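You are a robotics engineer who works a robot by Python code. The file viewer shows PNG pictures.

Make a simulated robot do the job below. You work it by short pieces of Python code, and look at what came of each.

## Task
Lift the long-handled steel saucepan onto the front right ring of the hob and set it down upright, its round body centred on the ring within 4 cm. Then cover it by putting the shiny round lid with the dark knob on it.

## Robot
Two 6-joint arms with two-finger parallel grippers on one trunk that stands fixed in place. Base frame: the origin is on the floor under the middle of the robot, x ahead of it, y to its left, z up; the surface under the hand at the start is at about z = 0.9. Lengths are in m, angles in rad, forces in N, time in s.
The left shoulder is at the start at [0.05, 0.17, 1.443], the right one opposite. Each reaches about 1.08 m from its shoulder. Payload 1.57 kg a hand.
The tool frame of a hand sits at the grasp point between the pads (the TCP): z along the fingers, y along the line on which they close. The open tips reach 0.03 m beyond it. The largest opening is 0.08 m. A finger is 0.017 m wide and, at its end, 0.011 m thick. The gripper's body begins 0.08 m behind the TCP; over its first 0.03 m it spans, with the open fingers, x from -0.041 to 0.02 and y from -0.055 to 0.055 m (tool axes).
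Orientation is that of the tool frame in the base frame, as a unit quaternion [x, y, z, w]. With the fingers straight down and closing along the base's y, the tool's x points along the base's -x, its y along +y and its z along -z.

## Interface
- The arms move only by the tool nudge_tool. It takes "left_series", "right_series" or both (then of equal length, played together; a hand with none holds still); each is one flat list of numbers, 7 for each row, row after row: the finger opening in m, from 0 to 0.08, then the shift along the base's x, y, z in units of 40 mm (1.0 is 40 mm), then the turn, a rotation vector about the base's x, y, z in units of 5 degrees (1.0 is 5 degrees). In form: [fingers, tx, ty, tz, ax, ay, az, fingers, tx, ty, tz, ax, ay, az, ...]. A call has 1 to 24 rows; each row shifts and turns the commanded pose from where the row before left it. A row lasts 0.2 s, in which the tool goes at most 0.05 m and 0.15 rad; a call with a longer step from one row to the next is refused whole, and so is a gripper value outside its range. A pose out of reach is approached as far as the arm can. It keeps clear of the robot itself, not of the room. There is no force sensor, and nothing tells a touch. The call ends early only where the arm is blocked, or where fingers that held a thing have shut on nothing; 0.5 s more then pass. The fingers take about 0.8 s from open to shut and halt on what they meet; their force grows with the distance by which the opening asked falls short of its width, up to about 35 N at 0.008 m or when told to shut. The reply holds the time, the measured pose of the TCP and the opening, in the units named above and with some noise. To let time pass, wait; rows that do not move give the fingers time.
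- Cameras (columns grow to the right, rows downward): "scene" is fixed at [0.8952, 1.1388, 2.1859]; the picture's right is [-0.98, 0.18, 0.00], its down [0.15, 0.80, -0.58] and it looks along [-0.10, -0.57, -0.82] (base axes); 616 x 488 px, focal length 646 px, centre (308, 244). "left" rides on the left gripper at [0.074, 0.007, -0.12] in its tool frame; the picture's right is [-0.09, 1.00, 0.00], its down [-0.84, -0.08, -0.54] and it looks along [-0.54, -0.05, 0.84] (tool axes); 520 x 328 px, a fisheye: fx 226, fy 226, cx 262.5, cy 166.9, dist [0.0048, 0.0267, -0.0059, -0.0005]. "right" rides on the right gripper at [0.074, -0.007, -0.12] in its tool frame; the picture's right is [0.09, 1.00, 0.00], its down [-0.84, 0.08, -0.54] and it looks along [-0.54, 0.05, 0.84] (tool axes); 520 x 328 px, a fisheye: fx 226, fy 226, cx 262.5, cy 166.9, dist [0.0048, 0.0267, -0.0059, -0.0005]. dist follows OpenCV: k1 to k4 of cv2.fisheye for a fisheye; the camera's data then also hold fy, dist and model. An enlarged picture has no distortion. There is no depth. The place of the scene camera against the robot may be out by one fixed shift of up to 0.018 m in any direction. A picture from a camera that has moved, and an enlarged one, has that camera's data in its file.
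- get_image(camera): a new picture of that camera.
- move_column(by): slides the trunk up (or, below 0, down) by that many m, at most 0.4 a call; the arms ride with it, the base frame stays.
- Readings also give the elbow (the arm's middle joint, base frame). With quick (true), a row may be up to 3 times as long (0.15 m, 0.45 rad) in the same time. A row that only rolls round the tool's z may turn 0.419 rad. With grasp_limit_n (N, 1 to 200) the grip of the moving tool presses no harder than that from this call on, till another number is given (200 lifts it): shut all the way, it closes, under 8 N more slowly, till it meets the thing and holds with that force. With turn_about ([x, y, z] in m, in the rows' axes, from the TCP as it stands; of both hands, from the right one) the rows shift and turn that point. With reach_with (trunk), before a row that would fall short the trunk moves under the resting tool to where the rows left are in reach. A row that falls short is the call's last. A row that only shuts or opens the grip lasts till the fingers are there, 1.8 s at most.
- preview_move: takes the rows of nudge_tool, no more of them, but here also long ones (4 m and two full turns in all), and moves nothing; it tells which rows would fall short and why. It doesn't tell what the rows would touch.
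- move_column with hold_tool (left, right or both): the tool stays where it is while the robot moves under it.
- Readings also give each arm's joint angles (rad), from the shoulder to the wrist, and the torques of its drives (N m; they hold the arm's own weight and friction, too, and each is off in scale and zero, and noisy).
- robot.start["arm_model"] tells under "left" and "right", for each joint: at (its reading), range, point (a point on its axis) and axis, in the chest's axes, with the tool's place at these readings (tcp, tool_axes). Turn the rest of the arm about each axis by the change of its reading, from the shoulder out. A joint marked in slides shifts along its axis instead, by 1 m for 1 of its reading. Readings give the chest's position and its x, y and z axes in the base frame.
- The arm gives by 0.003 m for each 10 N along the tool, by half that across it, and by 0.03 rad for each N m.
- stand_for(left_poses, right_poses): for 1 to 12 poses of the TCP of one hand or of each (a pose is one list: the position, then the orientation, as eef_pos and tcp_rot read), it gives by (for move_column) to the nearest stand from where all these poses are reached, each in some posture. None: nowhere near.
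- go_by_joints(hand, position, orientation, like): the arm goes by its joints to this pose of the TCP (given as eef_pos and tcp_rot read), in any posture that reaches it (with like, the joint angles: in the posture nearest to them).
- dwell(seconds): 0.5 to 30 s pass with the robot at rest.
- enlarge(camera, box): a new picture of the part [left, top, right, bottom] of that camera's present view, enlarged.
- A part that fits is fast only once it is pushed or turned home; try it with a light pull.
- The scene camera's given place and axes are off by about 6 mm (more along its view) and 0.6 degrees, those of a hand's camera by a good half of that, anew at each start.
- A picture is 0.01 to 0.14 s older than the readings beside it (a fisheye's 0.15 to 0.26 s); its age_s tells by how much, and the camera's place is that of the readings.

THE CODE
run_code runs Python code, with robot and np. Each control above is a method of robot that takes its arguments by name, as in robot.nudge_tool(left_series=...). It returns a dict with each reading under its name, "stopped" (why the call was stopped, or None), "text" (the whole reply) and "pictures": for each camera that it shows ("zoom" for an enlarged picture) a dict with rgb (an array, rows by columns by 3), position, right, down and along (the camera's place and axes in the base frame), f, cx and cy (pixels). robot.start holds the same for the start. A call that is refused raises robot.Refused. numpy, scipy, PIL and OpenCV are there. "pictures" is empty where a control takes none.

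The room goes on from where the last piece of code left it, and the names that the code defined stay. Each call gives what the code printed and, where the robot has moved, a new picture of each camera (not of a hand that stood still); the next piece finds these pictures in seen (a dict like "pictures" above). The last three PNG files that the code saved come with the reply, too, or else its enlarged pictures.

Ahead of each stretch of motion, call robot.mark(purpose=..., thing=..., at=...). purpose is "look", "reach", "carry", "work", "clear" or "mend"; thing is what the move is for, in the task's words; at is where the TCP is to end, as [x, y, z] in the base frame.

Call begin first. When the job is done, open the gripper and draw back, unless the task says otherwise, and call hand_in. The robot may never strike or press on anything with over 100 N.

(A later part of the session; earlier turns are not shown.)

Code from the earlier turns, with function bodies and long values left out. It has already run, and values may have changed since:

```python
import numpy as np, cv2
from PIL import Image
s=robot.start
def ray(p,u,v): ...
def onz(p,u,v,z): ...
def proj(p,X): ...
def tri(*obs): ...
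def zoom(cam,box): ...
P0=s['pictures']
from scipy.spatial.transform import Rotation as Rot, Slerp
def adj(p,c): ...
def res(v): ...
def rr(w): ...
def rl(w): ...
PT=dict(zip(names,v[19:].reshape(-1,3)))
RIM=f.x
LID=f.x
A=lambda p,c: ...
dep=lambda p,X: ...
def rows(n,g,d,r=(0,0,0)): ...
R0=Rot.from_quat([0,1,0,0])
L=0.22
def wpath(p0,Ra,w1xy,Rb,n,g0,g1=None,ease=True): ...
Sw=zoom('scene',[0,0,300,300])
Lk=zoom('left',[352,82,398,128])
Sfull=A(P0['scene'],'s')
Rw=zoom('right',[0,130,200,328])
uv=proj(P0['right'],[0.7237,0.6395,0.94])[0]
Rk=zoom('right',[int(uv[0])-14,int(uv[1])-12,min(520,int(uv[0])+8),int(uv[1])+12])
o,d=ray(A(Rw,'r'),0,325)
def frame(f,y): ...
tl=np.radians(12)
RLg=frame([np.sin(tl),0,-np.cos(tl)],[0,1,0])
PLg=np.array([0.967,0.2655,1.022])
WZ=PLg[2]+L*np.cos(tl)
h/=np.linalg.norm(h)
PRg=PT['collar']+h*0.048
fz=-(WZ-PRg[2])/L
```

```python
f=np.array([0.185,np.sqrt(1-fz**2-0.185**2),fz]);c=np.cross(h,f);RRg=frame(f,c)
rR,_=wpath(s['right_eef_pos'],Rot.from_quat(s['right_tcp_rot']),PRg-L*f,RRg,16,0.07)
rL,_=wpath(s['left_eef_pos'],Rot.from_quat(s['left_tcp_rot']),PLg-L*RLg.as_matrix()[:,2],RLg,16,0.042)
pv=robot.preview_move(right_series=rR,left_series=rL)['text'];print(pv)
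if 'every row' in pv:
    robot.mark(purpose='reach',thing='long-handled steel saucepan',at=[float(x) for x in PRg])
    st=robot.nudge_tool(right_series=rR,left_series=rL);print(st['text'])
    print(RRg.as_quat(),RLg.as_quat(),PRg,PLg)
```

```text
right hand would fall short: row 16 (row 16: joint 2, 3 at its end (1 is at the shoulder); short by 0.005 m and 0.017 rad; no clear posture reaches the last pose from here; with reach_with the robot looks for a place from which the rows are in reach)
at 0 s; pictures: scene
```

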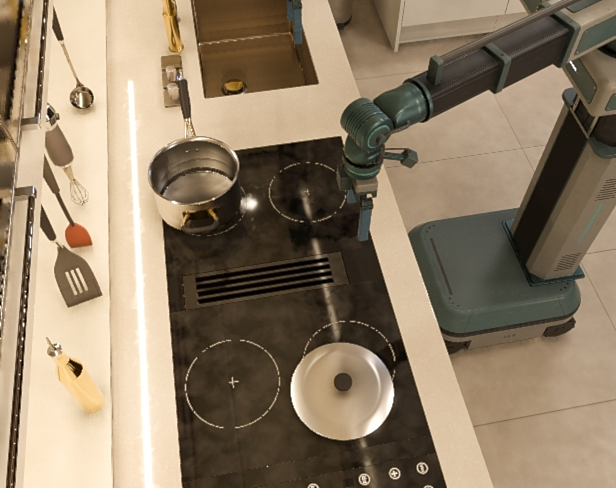

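```python
tl=np.radians(14.5)
RLg=frame([np.sin(tl),0,-np.cos(tl)],[0,1,0]); PLg=np.array([0.9665,0.2655,1.025])
WZ=PLg[2]+L*np.cos(tl)
Hc=PT['collar']+h*0.048
fz=-(WZ-(Hc[2]-0.003))/L
f=np.array([0.235,np.sqrt(1-fz**2-0.235**2),fz]);c=np.cross(h,f);RRg=frame(f,c)
PRg=Hc+f*0.003/-fz
rR,_=wpath(s['right_eef_pos'],Rot.from_quat(s['right_tcp_rot']),PRg-L*f,RRg,16,0.07)
rL,_=wpath(s['left_eef_pos'],Rot.from_quat(s['left_tcp_rot']),PLg-L*RLg.as_matrix()[:,2],RLg,16,0.042)
pv=robot.preview_move(right_series=rR,left_series=rL)['text'];print(pv)
if 'every row' in pv:
    robot.mark(purpose='reach',thing='long-handled steel saucepan',at=[float(x) for x in PRg])
    st=robot.nudge_tool(right_series=rR,left_series=rL);print(st['text'])
    print(RRg.as_quat(),RLg.as_quat(),PRg,PLg)
```

```text
every row is in reach
time_s: 3.9
left_eef_pos: [0.9672, 0.2653, 1.2253]
left_tcp_rot: [-0.001, 0.992, 0.001, 0.125]
left_grip_width: 0.0421
left_joint angles: [0.11, 0.0, 0.232, 0.232, 0.028, -1.319, -0.112]
left_joint torques: [-0.08, 0.09, -0.32, -0.41, 0.06, 0.3, -0.03]
left_elbow: [0.8073, 0.2537, 1.4404]
right_eef_pos: [0.9686, -0.1211, 1.2435]
right_tcp_rot: [0.631, 0.74, 0.231, -0.035]
right_grip_width: 0.07
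right_joint angles: [0.042, 0.0, 0.227, 0.237, 0.419, -1.346, 1.319]
right_joint torques: [-0.2, 0.0, -0.33, -0.14, 0.43, 0.21, -0.05]
right_elbow: [0.8143, -0.1993, 1.4438]
left joints allow a turn about the tool's z of: [2.793, -2.967]
right joints allow a turn about the tool's z of: [1.571, -4.189]
trunk travel left (down, up): [-0.948, 0.022]
chest position: [0.0013, 0.0008, 1.4415]
chest axes: [[1.0, 0.0, -0.0021], [0.0, 1.0, -0.0001], [0.0021, 0.0001, 1.0]]
[ 0.6289  0.7412  0.2318 -0.0382] [0.     0.992  0.     0.1262] [ 0.9677 -0.1205  1.0423] [0.9665 0.2655 1.025 ]
at 4 s; pictures: scene, right, left
```

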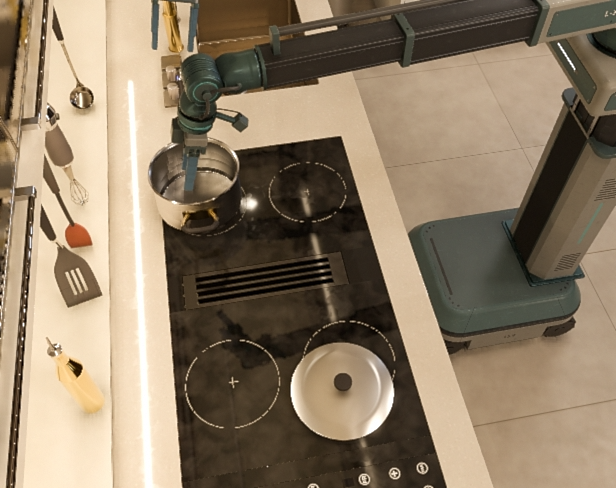

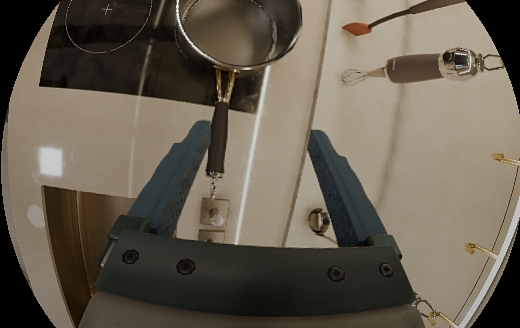

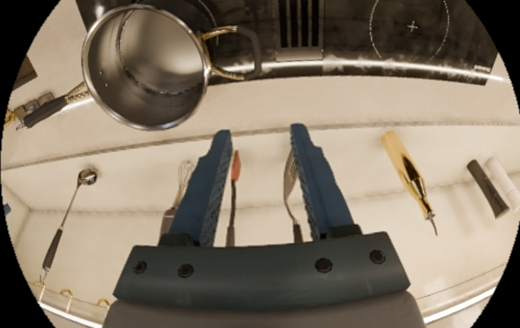

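```python
def circ(c,r,n=90):
    a=np.linspace(0,2*np.pi,n,endpoint=False);return np.c_[c[0]+r*np.cos(a),c[1]+r*np.sin(a),np.full(n,c[2])]
def draw(p,name,P=(),Cs=()):
    im=np.ascontiguousarray(p['rgb']).astype(np.uint8).copy()
    for X in P:
        u,v=proj(p,X)[0];cv2.drawMarker(im,(int(round(u)),int(round(v))),(0,255,0),cv2.MARKER_CROSS,12,1)
    for c in Cs:
        for u,v in proj(p,c):
            if abs(u)<3000 and abs(v)<3000: cv2.circle(im,(int(round(u)),int(round(v))),1,(255,0,0),-1)
    Image.fromarray(im).save(name)
L2=zoom('left',[185,5,285,105]);R2=zoom('right',[160,55,280,205]);L2b=zoom('left',[70,0,230,140])
draw(L2,'a.png',[[0.9665,0.2655,1.023],PT['hh1'],PT['hh2']],[circ(RIM,RIM[3])])
draw(R2,'b.png',[Hc,PT['collar'],PT['hend']],[circ(RIM,RIM[3])])
draw(L2b,'c.png',[PT['riv1'],PT['riv2']],[circ(RIM,RIM[3])])
```

```text
at 4 s; pictures: a.png, b.png, c.png
```

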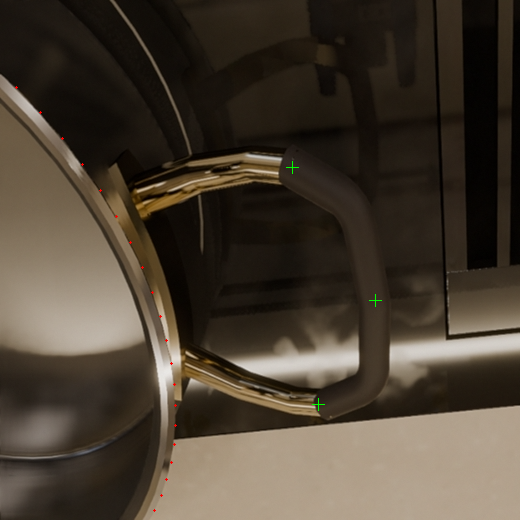

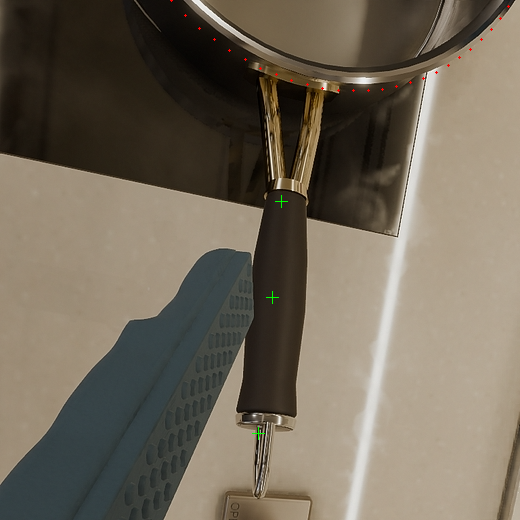

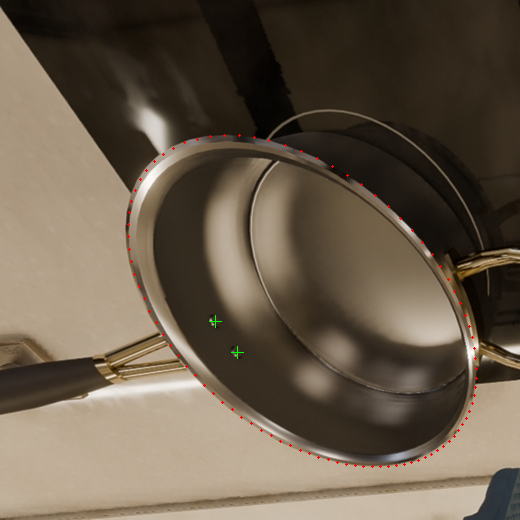

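```python
robot.mark(purpose='reach',thing='long-handled steel saucepan',at=[float(x) for x in PRg])
st=robot.move_column(by=-0.201);print(st['text'])
L3=zoom('left',[190,70,330,210]);R3=zoom('right',[180,50,340,230]);S3=zoom('scene',[120,40,290,260])
for p,k,n in((L3,'left','a.png'),(R3,'right','b.png')): draw(p,n,[st[k+'_eef_pos']])
draw(A(S3,'s'),'c.png',[st['left_eef_pos'],st['right_eef_pos']],[circ(RIM,RIM[3])])
```

```text
time_s: 6.7
left_eef_pos: [0.9681, 0.2654, 1.025]
left_tcp_rot: [-0.001, 0.992, 0.001, 0.125]
left_grip_width: 0.0421
left_joint angles: [0.11, 0.0, 0.232, 0.232, 0.028, -1.321, -0.112]
left_joint torques: [-0.37, 0.1, 0.2, 0.08, 0.03, 0.22, -0.01]
left_elbow: [0.8133, 0.2523, 1.2443]
right_eef_pos: [0.9686, -0.1223, 1.0429]
right_tcp_rot: [0.631, 0.74, 0.231, -0.035]
right_grip_width: 0.07
right_joint angles: [0.042, 0.0, 0.227, 0.236, 0.419, -1.346, 1.319]
right_joint torques: [-0.46, 0.0, 0.16, 0.33, 0.36, 0.11, 0.05]
right_elbow: [0.8134, -0.2034, 1.2418]
trunk travel left (down, up): [-0.747, 0.223]
chest position: [0.0036, -0.0006, 1.2402]
chest axes: [[1.0, 0.0, -0.0021], [0.0, 1.0, -0.0001], [0.0021, 0.0001, 1.0]]
at 7 s; pictures: scene, right, left, a.png, b.png, c.png
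```

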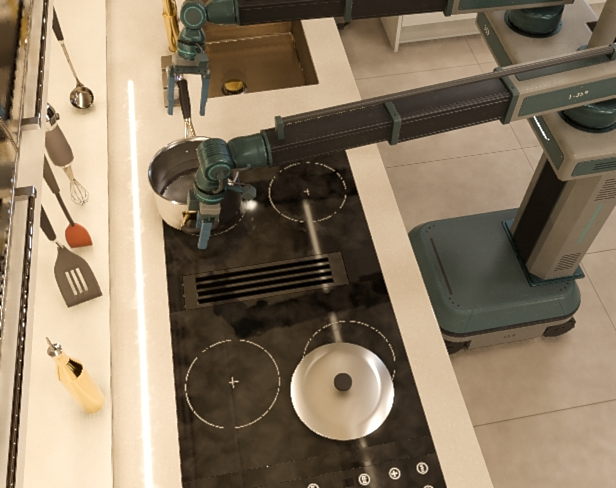

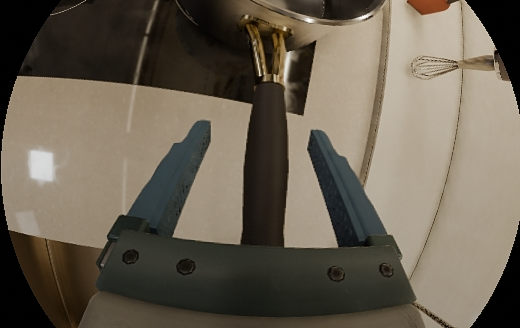

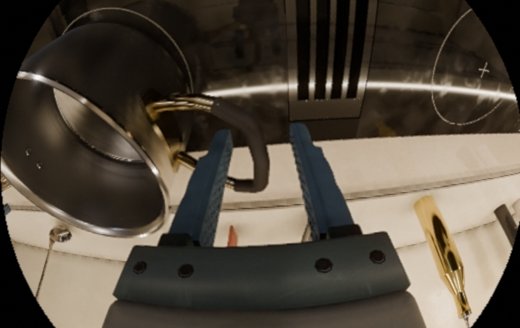

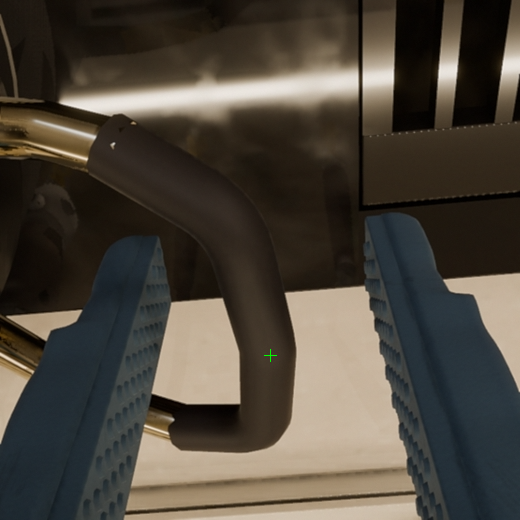

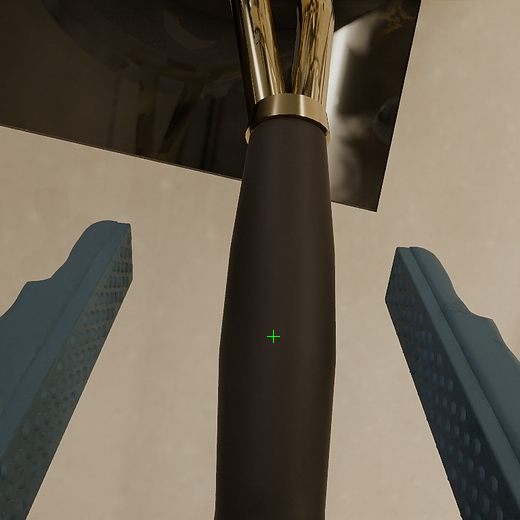

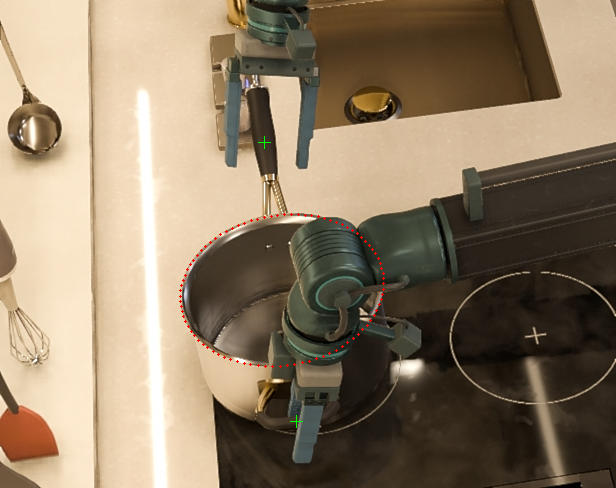

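```python
st=robot.nudge_tool(right_series=[0,0,0,0,0,0,0],left_series=[0,0,0,0,0,0,0]);print(st['text'])
G=st
```

```text
time_s: 8.1
left_eef_pos: [0.9685, 0.2657, 1.0252]
left_tcp_rot: [-0.007, 0.992, 0.0, 0.127]
left_grip_width: 0.0123
left_joint angles: [0.112, 0.0, 0.232, 0.232, 0.028, -1.316, -0.101]
left_joint torques: [0.25, 0.1, -2.36, -2.87, -0.17, -0.55, -0.46]
left_elbow: [0.8068, 0.2543, 1.2429]
right_eef_pos: [0.9684, -0.1222, 1.0428]
right_tcp_rot: [0.63, 0.741, 0.231, -0.037]
right_grip_width: 0.0261
right_joint angles: [0.042, 0.0, 0.229, 0.236, 0.421, -1.349, 1.318]
right_joint torques: [-0.36, -0.02, 0.5, 0.89, 0.86, 0.6, 0.06]
right_elbow: [0.8105, -0.2033, 1.24]
left joints allow a turn about the tool's z of: [2.793, -2.967]
right joints allow a turn about the tool's z of: [1.571, -4.189]
trunk travel left (down, up): [-0.747, 0.223]
chest position: [0.0037, -0.0009, 1.2401]
chest axes: [[1.0, 0.0, -0.0021], [0.0, 1.0, 0.0001], [0.0021, -0.0001, 1.0]]
at 8 s; pictures: scene, right, left
```

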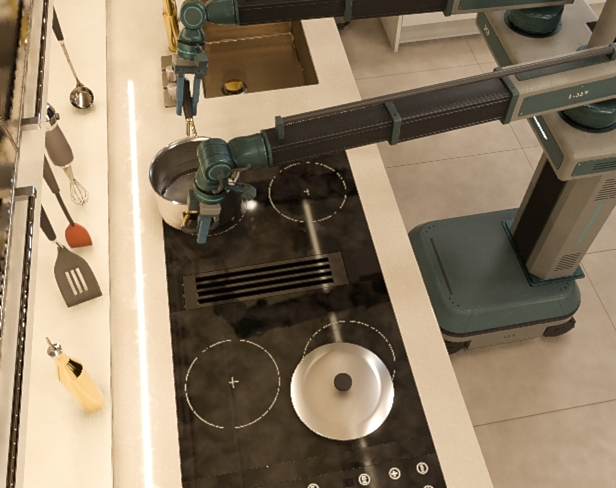

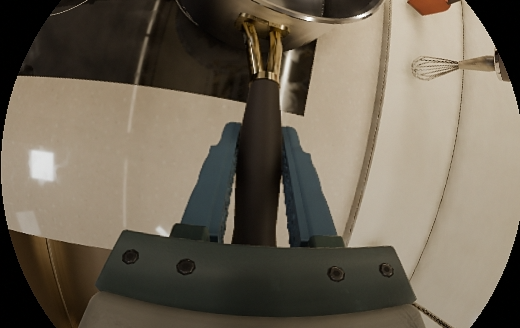

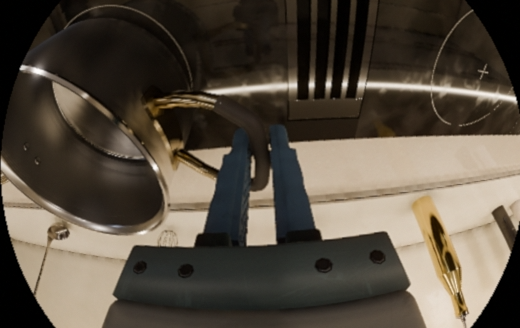

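```python
robot.mark(purpose='carry',thing='long-handled steel saucepan',at=[0.698,-0.111,1.043])
st=robot.move_column(by=0.05);print(st['text'])
L4=zoom('left',[10,40,190,245]);S4=zoom('scene',[120,40,290,260]);R4=zoom('right',[170,0,390,130])
dz=np.array([0,0,0.05,0])
draw(L4,'a.png',[],[circ(RIM+dz,RIM[3])]);draw(A(S4,'s'),'b.png',[],[circ(RIM+dz,RIM[3])]);draw(R4,'c.png',[],[circ(RIM+dz,RIM[3])])
```

```text
time_s: 9.3
left_eef_pos: [0.9685, 0.2661, 1.0763]
left_tcp_rot: [-0.007, 0.992, -0.001, 0.126]
left_grip_width: 0.0123
left_joint angles: [0.112, 0.0, 0.232, 0.232, 0.028, -1.318, -0.099]
left_joint torques: [-0.87, 0.09, -2.0, -2.32, 0.08, 0.32, -0.51]
left_elbow: [0.8084, 0.2557, 1.2938]
right_eef_pos: [0.9688, -0.1201, 1.0943]
right_tcp_rot: [0.63, 0.741, 0.231, -0.038]
right_grip_width: 0.0261
right_joint angles: [0.044, 0.0, 0.227, 0.236, 0.424, -1.349, 1.316]
right_joint torques: [-0.24, -0.02, 1.03, 1.2, 1.21, 0.95, 0.0]
right_elbow: [0.8113, -0.203, 1.2916]
trunk travel left (down, up): [-0.797, 0.173]
chest position: [0.0064, 0.0003, 1.2919]
chest axes: [[1.0, 0.0, -0.0037], [0.0, 1.0, -0.0002], [0.0037, 0.0002, 1.0]]
at 9 s; pictures: scene, right, left, a.png, b.png, c.png
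```

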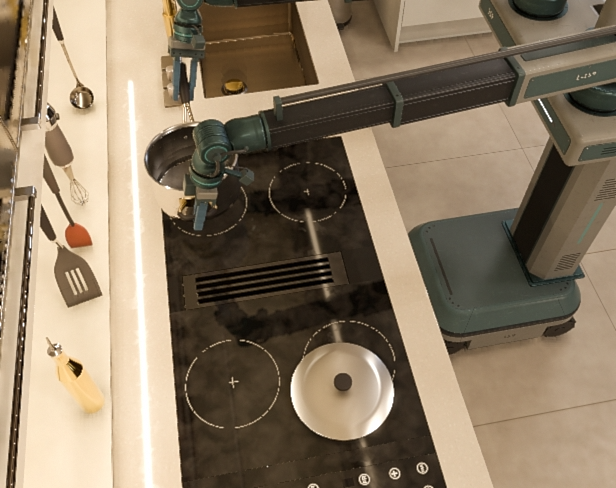

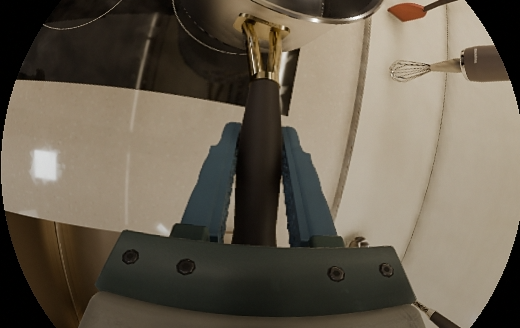

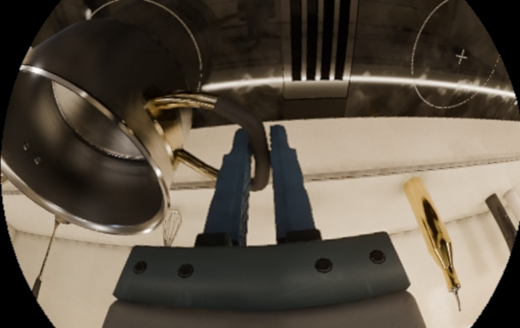

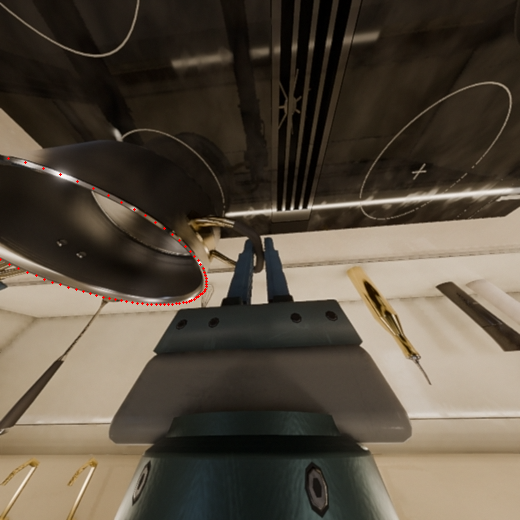

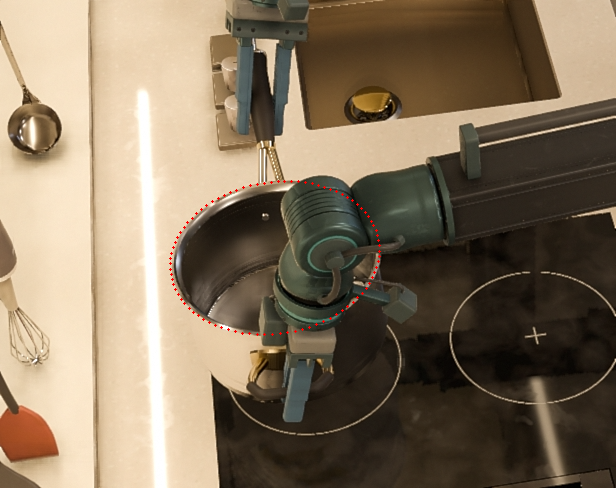

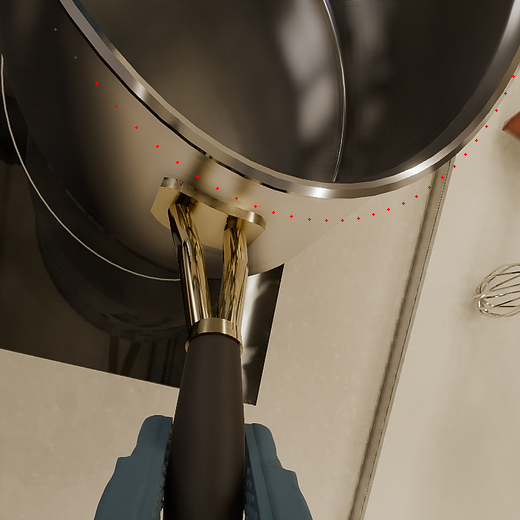

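```python
def erows(n,g,d):
    u=np.linspace(0,1,n+1);t=np.diff(u*u*(3-2*u))
    return [float(x) for k in t for x in [g,*(np.array(d)*k/0.04),0,0,0]]
r=erows(14,0,[-0.269,0.0105,0])
pv=robot.preview_move(right_series=r,left_series=r)['text'];print(pv)
if 'every row' in pv:
    st=robot.nudge_tool(right_series=r,left_series=r);print(st['text'])
    S5=zoom('scene',[220,40,400,260]);T=np.array([0.696,0.0985,1.078])
    draw(A(S5,'s'),'a.png',[PT['cross']],[circ(T,RIM[3])])
    draw(robot.get_image(camera='left')['pictures']['left'],'b.png',[],[circ(T,RIM[3]),circ(PT['cross'],0.1)])
```

```text
every row is in reach
time_s: 12.5
left_eef_pos: [0.6996, 0.2761, 1.0779]
left_tcp_rot: [0.001, 0.992, 0.0, 0.125]
left_grip_width: 0.0122
left_joint angles: [0.176, 0.0, 0.099, 0.099, 0.045, -1.321, -0.182]
left_joint torques: [-0.57, 0.12, -1.81, -2.04, 0.28, 0.22, -0.56]
left_elbow: [0.5436, 0.2553, 1.2946]
right_eef_pos: [0.6986, -0.1109, 1.0954]
right_tcp_rot: [0.629, 0.741, 0.23, -0.039]
right_grip_width: 0.0261
right_joint angles: [0.045, 0.0, 0.094, 0.101, 0.421, -1.353, 1.316]
right_joint torques: [-0.27, -0.01, 1.71, 1.85, 1.31, 1.07, 0.09]
right_elbow: [0.547, -0.1944, 1.2947]
left joints allow a turn about the tool's z of: [2.793, -3.142]
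right joints allow a turn about the tool's z of: [1.571, -4.189]
trunk travel left (down, up): [-0.797, 0.173]
chest position: [0.0037, 0.0004, 1.2932]
chest axes: [[1.0, 0.0, -0.0024], [0.0, 1.0, -0.0003], [0.0024, 0.0003, 1.0]]
at 12 s; pictures: scene, right, left, a.png, b.png
```

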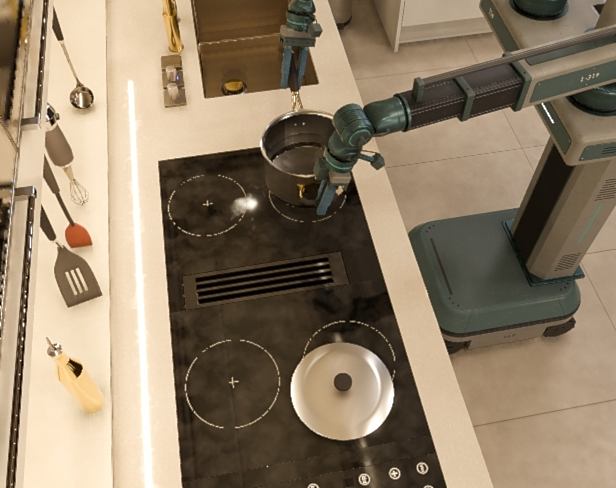

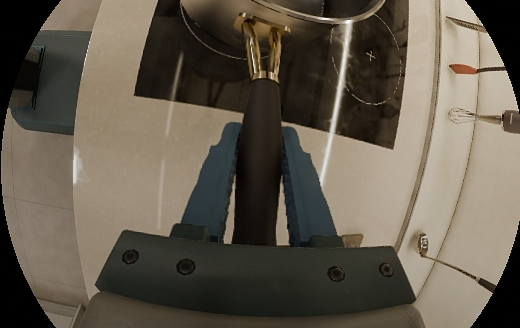

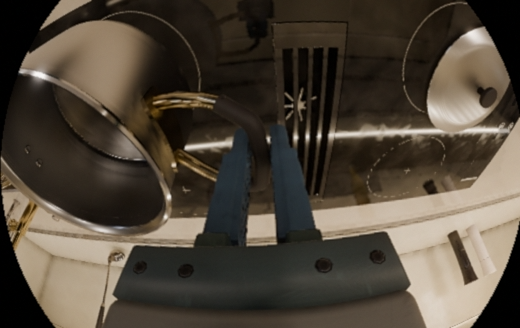

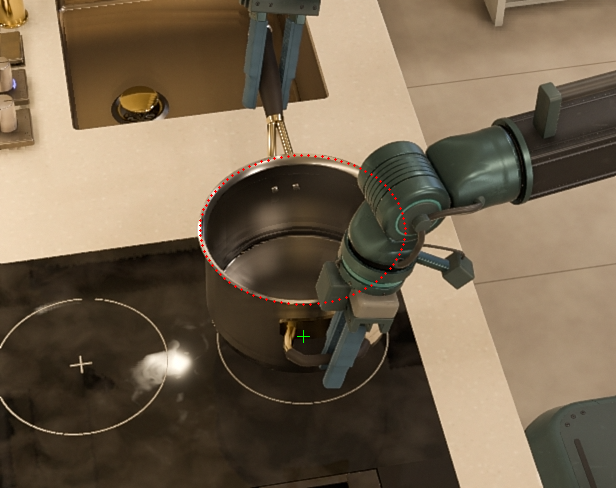

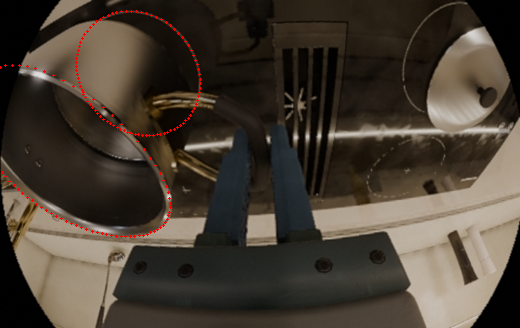

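```python
st=robot.move_column(by=-0.052);print(st['text'])
S5=zoom('scene',[220,40,400,260]);T=np.array([0.696,0.0985,1.027])
draw(A(S5,'s'),'a.png',[PT['cross']],[circ(T,RIM[3])])
```

```text
time_s: 13.7
left_eef_pos: [0.6988, 0.2766, 1.0261]
left_tcp_rot: [0.0, 0.992, 0.0, 0.124]
left_grip_width: 0.0122
left_joint angles: [0.176, 0.0, 0.099, 0.099, 0.044, -1.321, -0.182]
left_joint torques: [-1.15, 0.07, -1.88, -2.16, 0.18, 0.05, -0.55]
left_elbow: [0.5432, 0.26, 1.2398]
right_eef_pos: [0.7004, -0.1111, 1.0431]
right_tcp_rot: [0.63, 0.741, 0.23, -0.038]
right_grip_width: 0.0261
right_joint angles: [0.045, 0.0, 0.094, 0.103, 0.422, -1.353, 1.314]
right_joint torques: [-0.2, -0.01, 1.7, 1.41, 1.3, 0.92, 0.16]
right_elbow: [0.5467, -0.1948, 1.242]
trunk travel left (down, up): [-0.745, 0.225]
chest position: [0.0025, -0.0002, 1.241]
chest axes: [[1.0, 0.0, -0.0025], [0.0, 1.0, -0.0003], [0.0025, 0.0003, 1.0]]
at 14 s; pictures: scene, right, left, a.png
```

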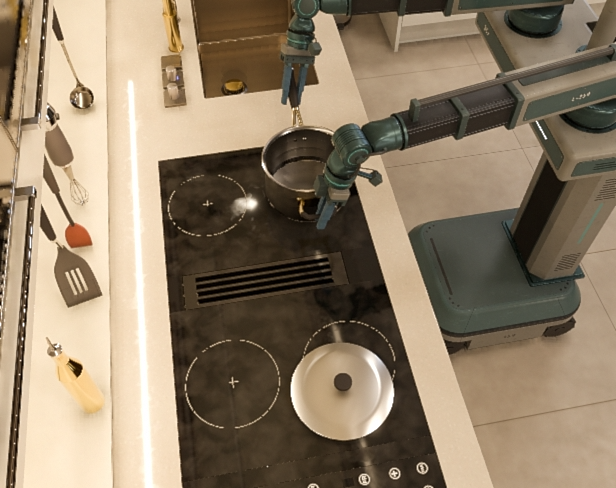

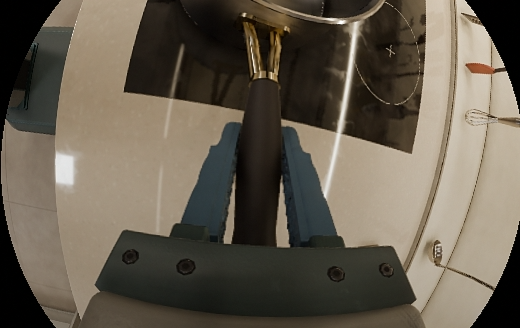

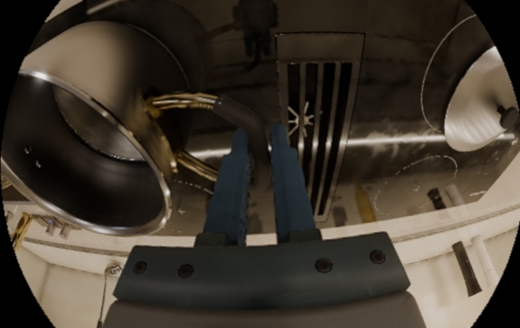

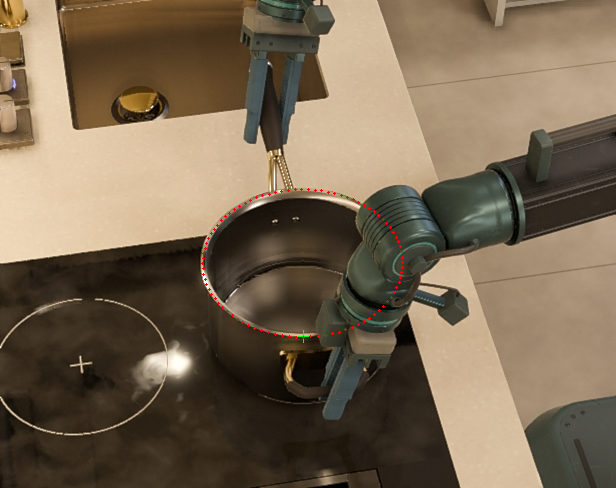

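```python
robot.mark(purpose='clear',thing='long-handled steel saucepan',at=[0.70,-0.111,1.115])
st=robot.nudge_tool(right_series=[0.065,0,0,0,0,0,0],left_series=[0.042,0,0,0,0,0,0]);print(st['text'])
if st['left_grip_width']>0.038 and st['right_grip_width']>0.06:
    st=robot.move_column(by=0.072);print(st['text'])
S5=zoom('scene',[220,40,400,260])
draw(A(S5,'s'),'a.png',[PT['cross']],[circ(T,RIM[3])])
```

```text
time_s: 14.8
left_eef_pos: [0.6968, 0.2766, 1.0246]
left_tcp_rot: [0.002, 0.992, 0.0, 0.126]
left_grip_width: 0.0416
left_joint angles: [0.178, 0.0, 0.099, 0.099, 0.045, -1.321, -0.185]
left_joint torques: [0.07, 0.08, 0.05, -0.03, 0.04, 0.24, -0.04]
left_elbow: [0.5419, 0.2581, 1.2405]
right_eef_pos: [0.6996, -0.1101, 1.0413]
right_tcp_rot: [0.628, 0.742, 0.233, -0.035]
right_grip_width: 0.0652
right_joint angles: [0.044, 0.0, 0.094, 0.101, 0.422, -1.346, 1.311]
right_joint torques: [0.2, -0.03, -0.22, -0.06, 0.41, 0.18, 0.0]
right_elbow: [0.5451, -0.1896, 1.2404]
left joints allow a turn about the tool's z of: [2.793, -3.142]
right joints allow a turn about the tool's z of: [1.571, -4.189]
trunk travel left (down, up): [-0.745, 0.225]
chest position: [0.0021, 0.0001, 1.2385]
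chest axes: [[1.0, 0.0, -0.0014], [0.0, 1.0, -0.0002], [0.0014, 0.0002, 1.0]]
time_s: 16.2
left_eef_pos: [0.6966, 0.2763, 1.097]
left_tcp_rot: [0.002, 0.992, 0.001, 0.125]
left_grip_width: 0.0416
left_joint angles: [0.176, 0.0, 0.099, 0.099, 0.045, -1.321, -0.183]
left_joint torques: [-0.19, 0.11, -0.33, -0.5, 0.07, 0.32, -0.03]
left_elbow: [0.5401, 0.2582, 1.3126]
right_eef_pos: [0.7004, -0.1109, 1.114]
right_tcp_rot: [0.628, 0.742, 0.231, -0.038]
right_grip_width: 0.0652
right_joint angles: [0.044, 0.0, 0.094, 0.103, 0.424, -1.351, 1.314]
right_joint torques: [0.05, 0.0, -0.55, -0.27, 0.5, 0.26, -0.03]
right_elbow: [0.5485, -0.1933, 1.3095]
trunk travel left (down, up): [-0.817, 0.153]
chest position: [0.0028, 0.0013, 1.31]
chest axes: [[1.0, 0.0, -0.0015], [0.0, 1.0, -0.0001], [0.0015, 0.0001, 1.0]]
at 16 s; pictures: scene, right, left, a.png
```

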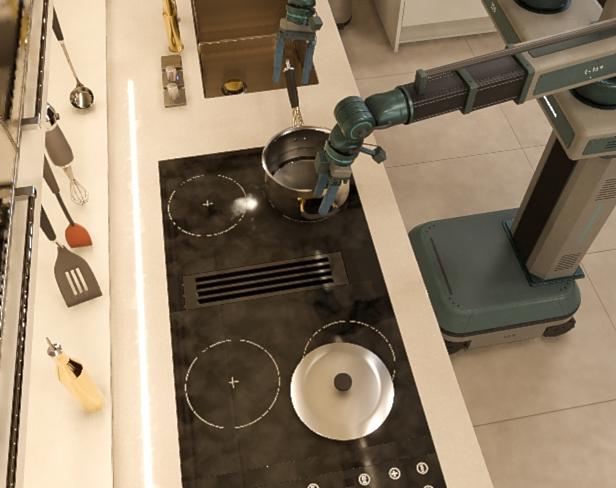

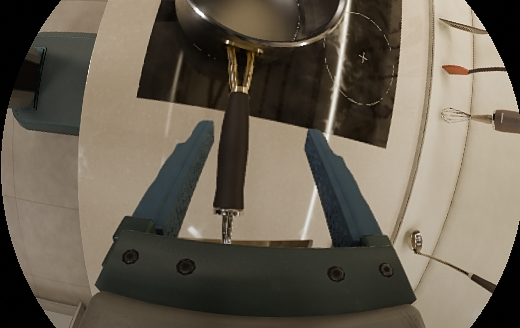

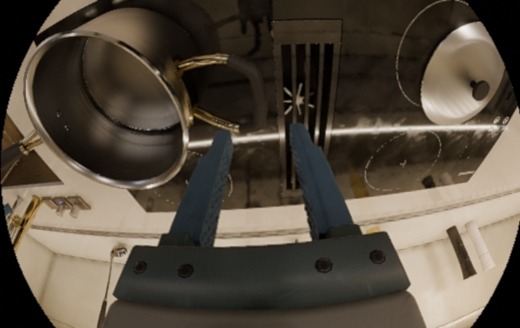

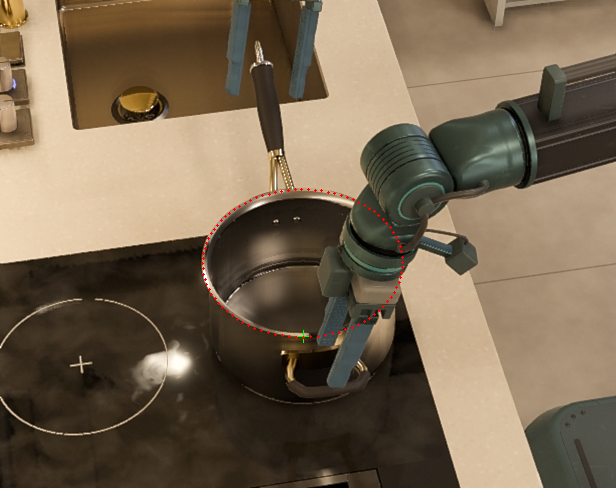

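```python
Lf=robot.get_image(camera='left')['pictures']['left']
def crop(p,x0,y0,x1,y1,k):
    q=dict(p);q['rgb']=cv2.resize(np.ascontiguousarray(p['rgb'][y0:y1,x0:x1]).astype(np.uint8),None,fx=k,fy=k,interpolation=cv2.INTER_CUBIC)
    q['f']=p['f']*k;q['fy']=p.get('fy',p['f'])*k;q['cx']=(p['cx']-x0)*k-0.5;q['cy']=(p['cy']-y0)*k-0.5;return q
Lc=crop(Lf,10,15,210,205,4)
draw(Lc,'a.png',[],[circ(T,RIM[3],48)])
Rf=robot.get_image(camera='right')['pictures']['right'];Rc=crop(Rf,160,0,370,110,4)
draw(Rc,'b.png',[],[circ(T,RIM[3],48)])
```

```text
at 16 s; pictures: a.png, b.png
```

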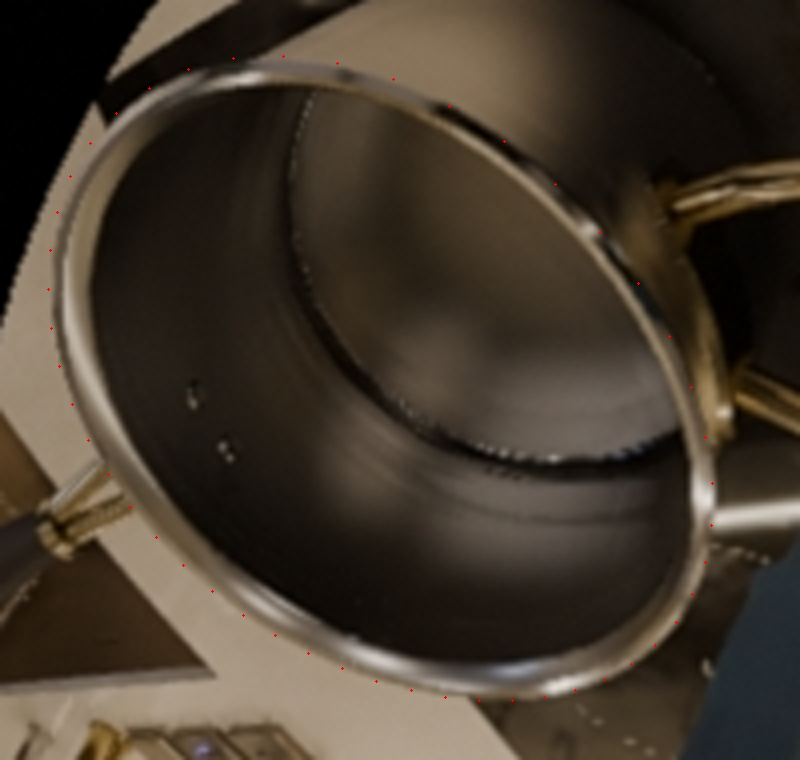

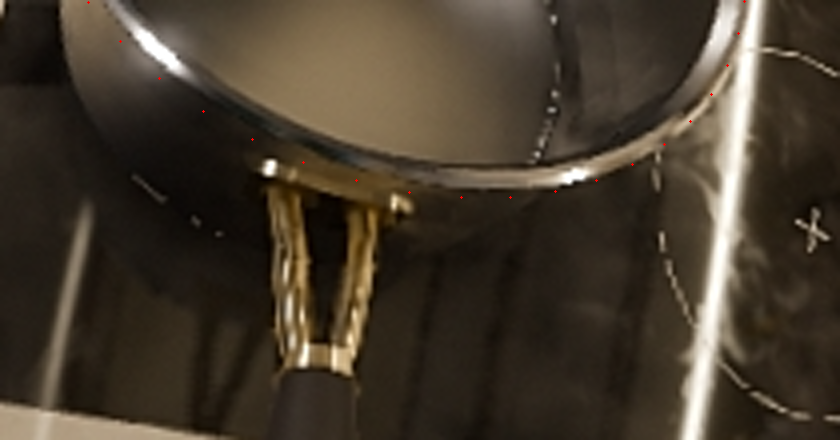

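```python
K=np.array([0.7237,0.6395,0.961])
rL,_=wpath(st['left_eef_pos'],RLg,K,R0,14,0.065)
rR=erows(14,0.065,[-0.16,-0.06,0])
pv=robot.preview_move(right_series=rR,left_series=rL)['text'];print(pv)
if 'every row' in pv:
    robot.mark(purpose='reach',thing='shiny round lid with the dark knob',at=[float(x) for x in K])
    st=robot.nudge_tool(right_series=rR,left_series=rL);print(st['text'])
    S6=zoom('scene',[245,110,375,230]);T=np.array([0.696,0.100,1.027])
    draw(A(S6,'s'),'a.png',[PT['cross']],[circ(T,0.106)])
    L6=zoom('left',[215,55,315,155]);draw(L6,'b.png',[],[circ([K[0],K[1],0.949],0.0188,30)])
    Lf2=robot.get_image(camera='left')['pictures']['left'];draw(crop(Lf2,160,0,370,200,4),'c.png',[],[circ(LID,LID[3],60)])
```

```text
every row is in reach
time_s: 20.0
left_eef_pos: [0.7248, 0.6387, 1.089]
left_tcp_rot: [0.001, 1.0, 0.001, 0.0]
left_grip_width: 0.0643
left_joint angles: [0.607, 0.0, 0.209, 0.209, -0.002, -1.569, -0.611]
left_joint torques: [-0.27, 0.09, -0.2, -0.39, -0.02, 0.02, 0.02]
left_elbow: [0.641, 0.5802, 1.3116]
right_eef_pos: [0.5402, -0.1699, 1.1138]
right_tcp_rot: [0.628, 0.742, 0.231, -0.038]
right_grip_width: 0.0652
right_joint angles: [0.195, 0.0, 0.019, 0.026, 0.449, -1.415, 1.175]
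right_joint torques: [-0.14, 0.0, -0.39, 0.12, 0.47, 0.14, 0.01]
right_elbow: [0.3892, -0.2365, 1.3095]
left joints allow a turn about the tool's z of: [2.269, -3.491]
right joints allow a turn about the tool's z of: [1.745, -4.189]
trunk travel left (down, up): [-0.817, 0.153]
chest position: [0.0017, -0.0004, 1.3102]
chest axes: [[1.0, 0.0, -0.0013], [0.0, 1.0, -0.0006], [0.0013, 0.0006, 1.0]]
at 20 s; pictures: scene, right, left, a.png, b.png, c.png
```

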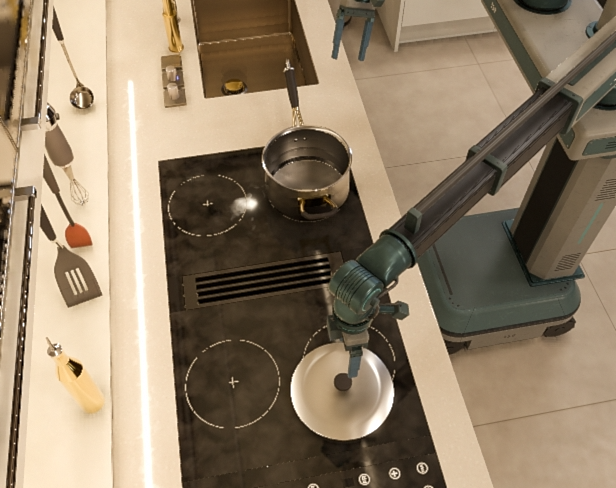

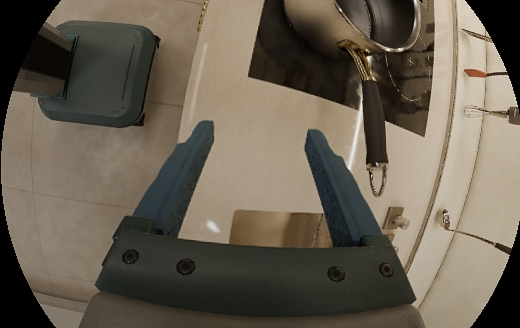

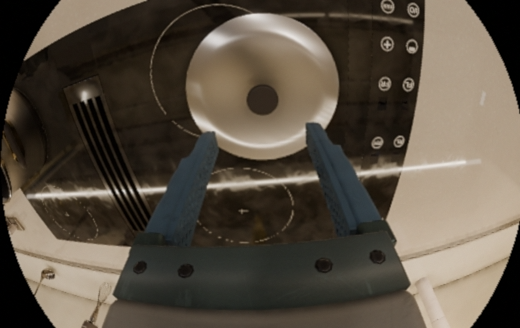

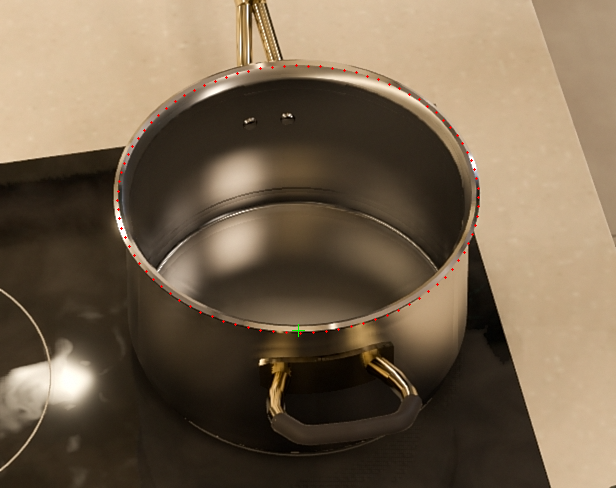

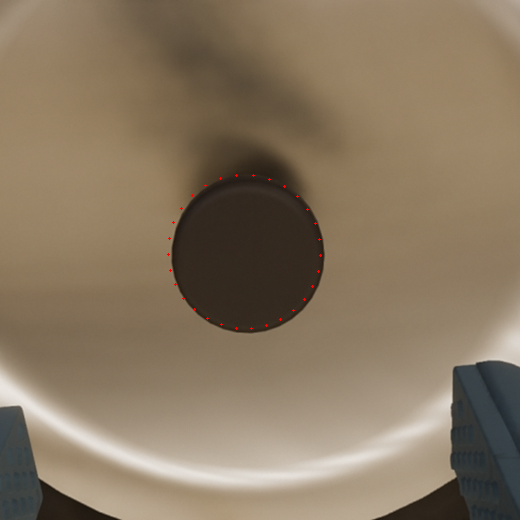

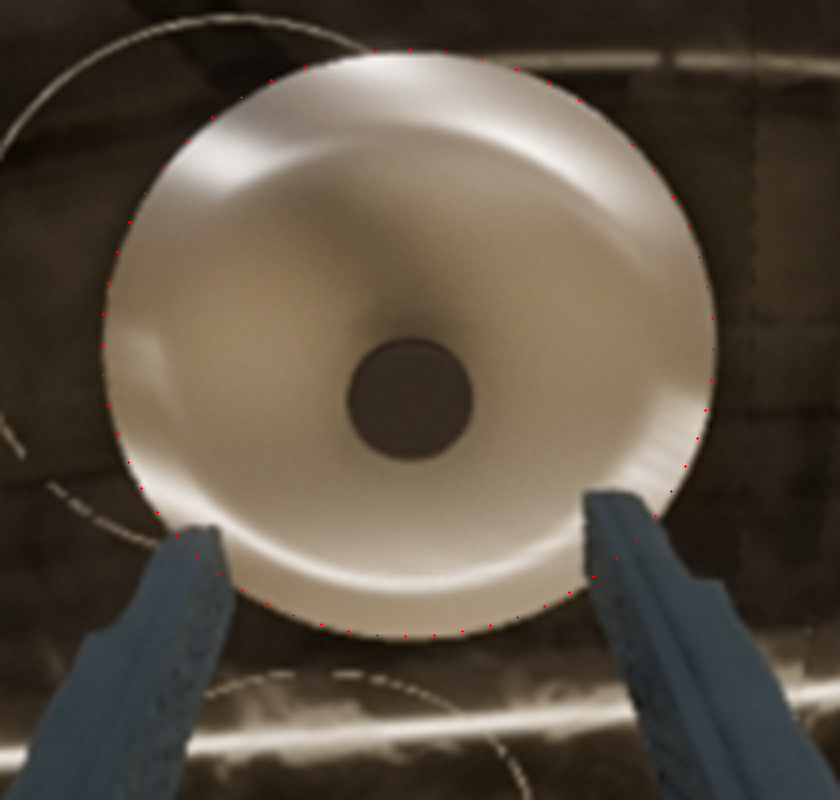

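```python
st=robot.move_column(by=-0.128);print(st['text'])
L7=zoom('left',[195,85,335,215]);draw(L7,'a.png',[np.array(st['left_eef_pos'])-[0,0,0.011]],[circ([K[0],K[1],0.949],0.0188,30)])
S7=zoom('scene',[300,325,400,425]);draw(S7,'b.png')
```

```text
time_s: 21.8
left_eef_pos: [0.723, 0.6399, 0.9604]
left_tcp_rot: [0.0, 1.0, 0.001, -0.001]
left_grip_width: 0.0643
left_joint angles: [0.609, 0.0, 0.209, 0.209, -0.002, -1.569, -0.611]
left_joint torques: [0.33, 0.09, 0.05, -0.05, -0.02, 0.01, -0.04]
left_elbow: [0.6414, 0.5808, 1.185]
right_eef_pos: [0.5387, -0.1721, 0.985]
right_tcp_rot: [0.628, 0.742, 0.231, -0.038]
right_grip_width: 0.0652
right_joint angles: [0.197, 0.0, 0.019, 0.026, 0.45, -1.415, 1.173]
right_joint torques: [0.46, 0.0, -0.51, -0.3, 0.54, 0.18, -0.04]
right_elbow: [0.3888, -0.2384, 1.1826]
trunk travel left (down, up): [-0.689, 0.281]
chest position: [0.002, 0.0005, 1.1815]
chest axes: [[1.0, 0.0, -0.0015], [0.0, 1.0, -0.0006], [0.0015, 0.0006, 1.0]]
at 22 s; pictures: scene, right, left, a.png, b.png
```

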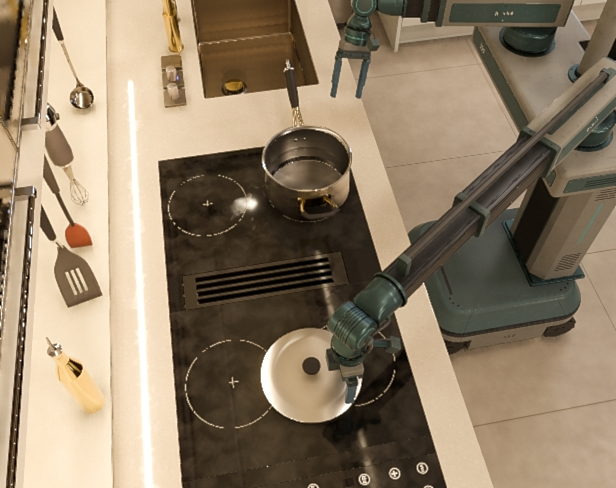

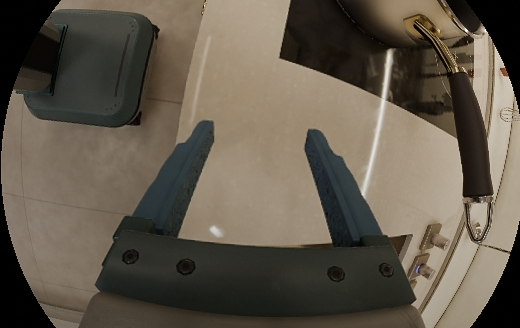

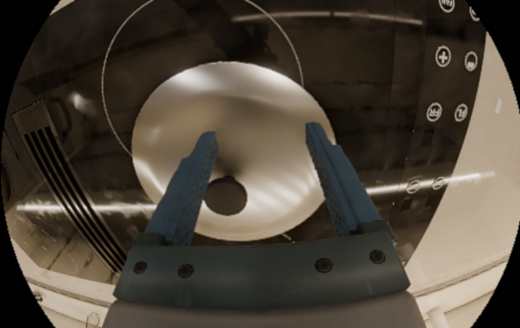

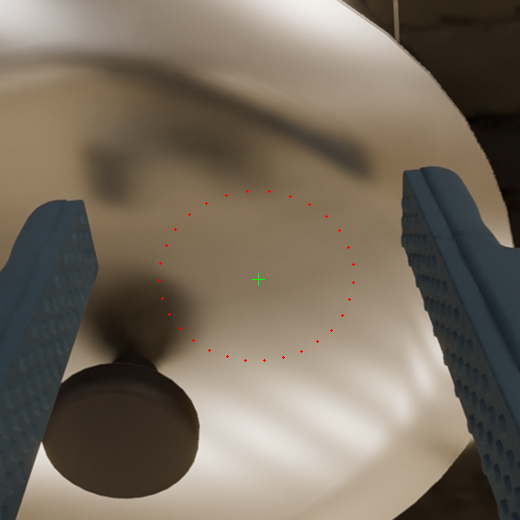

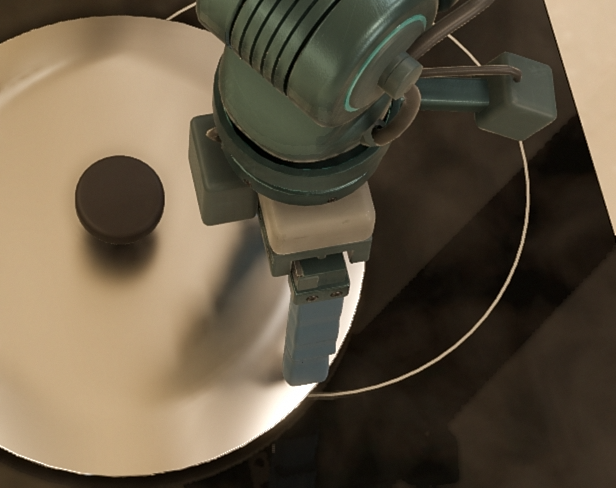

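```python
S8=zoom('scene',[245,315,385,435]);L8=zoom('left',[180,150,280,240])
Lf3=robot.get_image(camera='left')['pictures']['left']
k1=tri((A(S7,'s'),120,196),(L7,121,434));print(k1,onz(A(S7,'s'),120,196,0.949),onz(L7,121,434,0.9495))
K2=onz(A(S7,'s'),120,196,0.949)
draw(A(S8,'s'),'a.png',[K2],[circ([K2[0],K2[1],LID[2]],LID[3],60),circ(K2,0.0188,20)])
draw(L8,'b.png',[K2],[circ(K2,0.0188,30)])
draw(crop(Lf3,120,50,350,250,4),'c.png',[K2],[circ([K2[0],K2[1],LID[2]],LID[3],60)])
```

```text
(array([0.7771, 0.5939, 0.9321]), [0.0073, 0.0073]) [0.7794 0.5935 0.949 ] [0.759  0.6064 0.9495]
at 22 s; pictures: a.png, b.png, c.png
```

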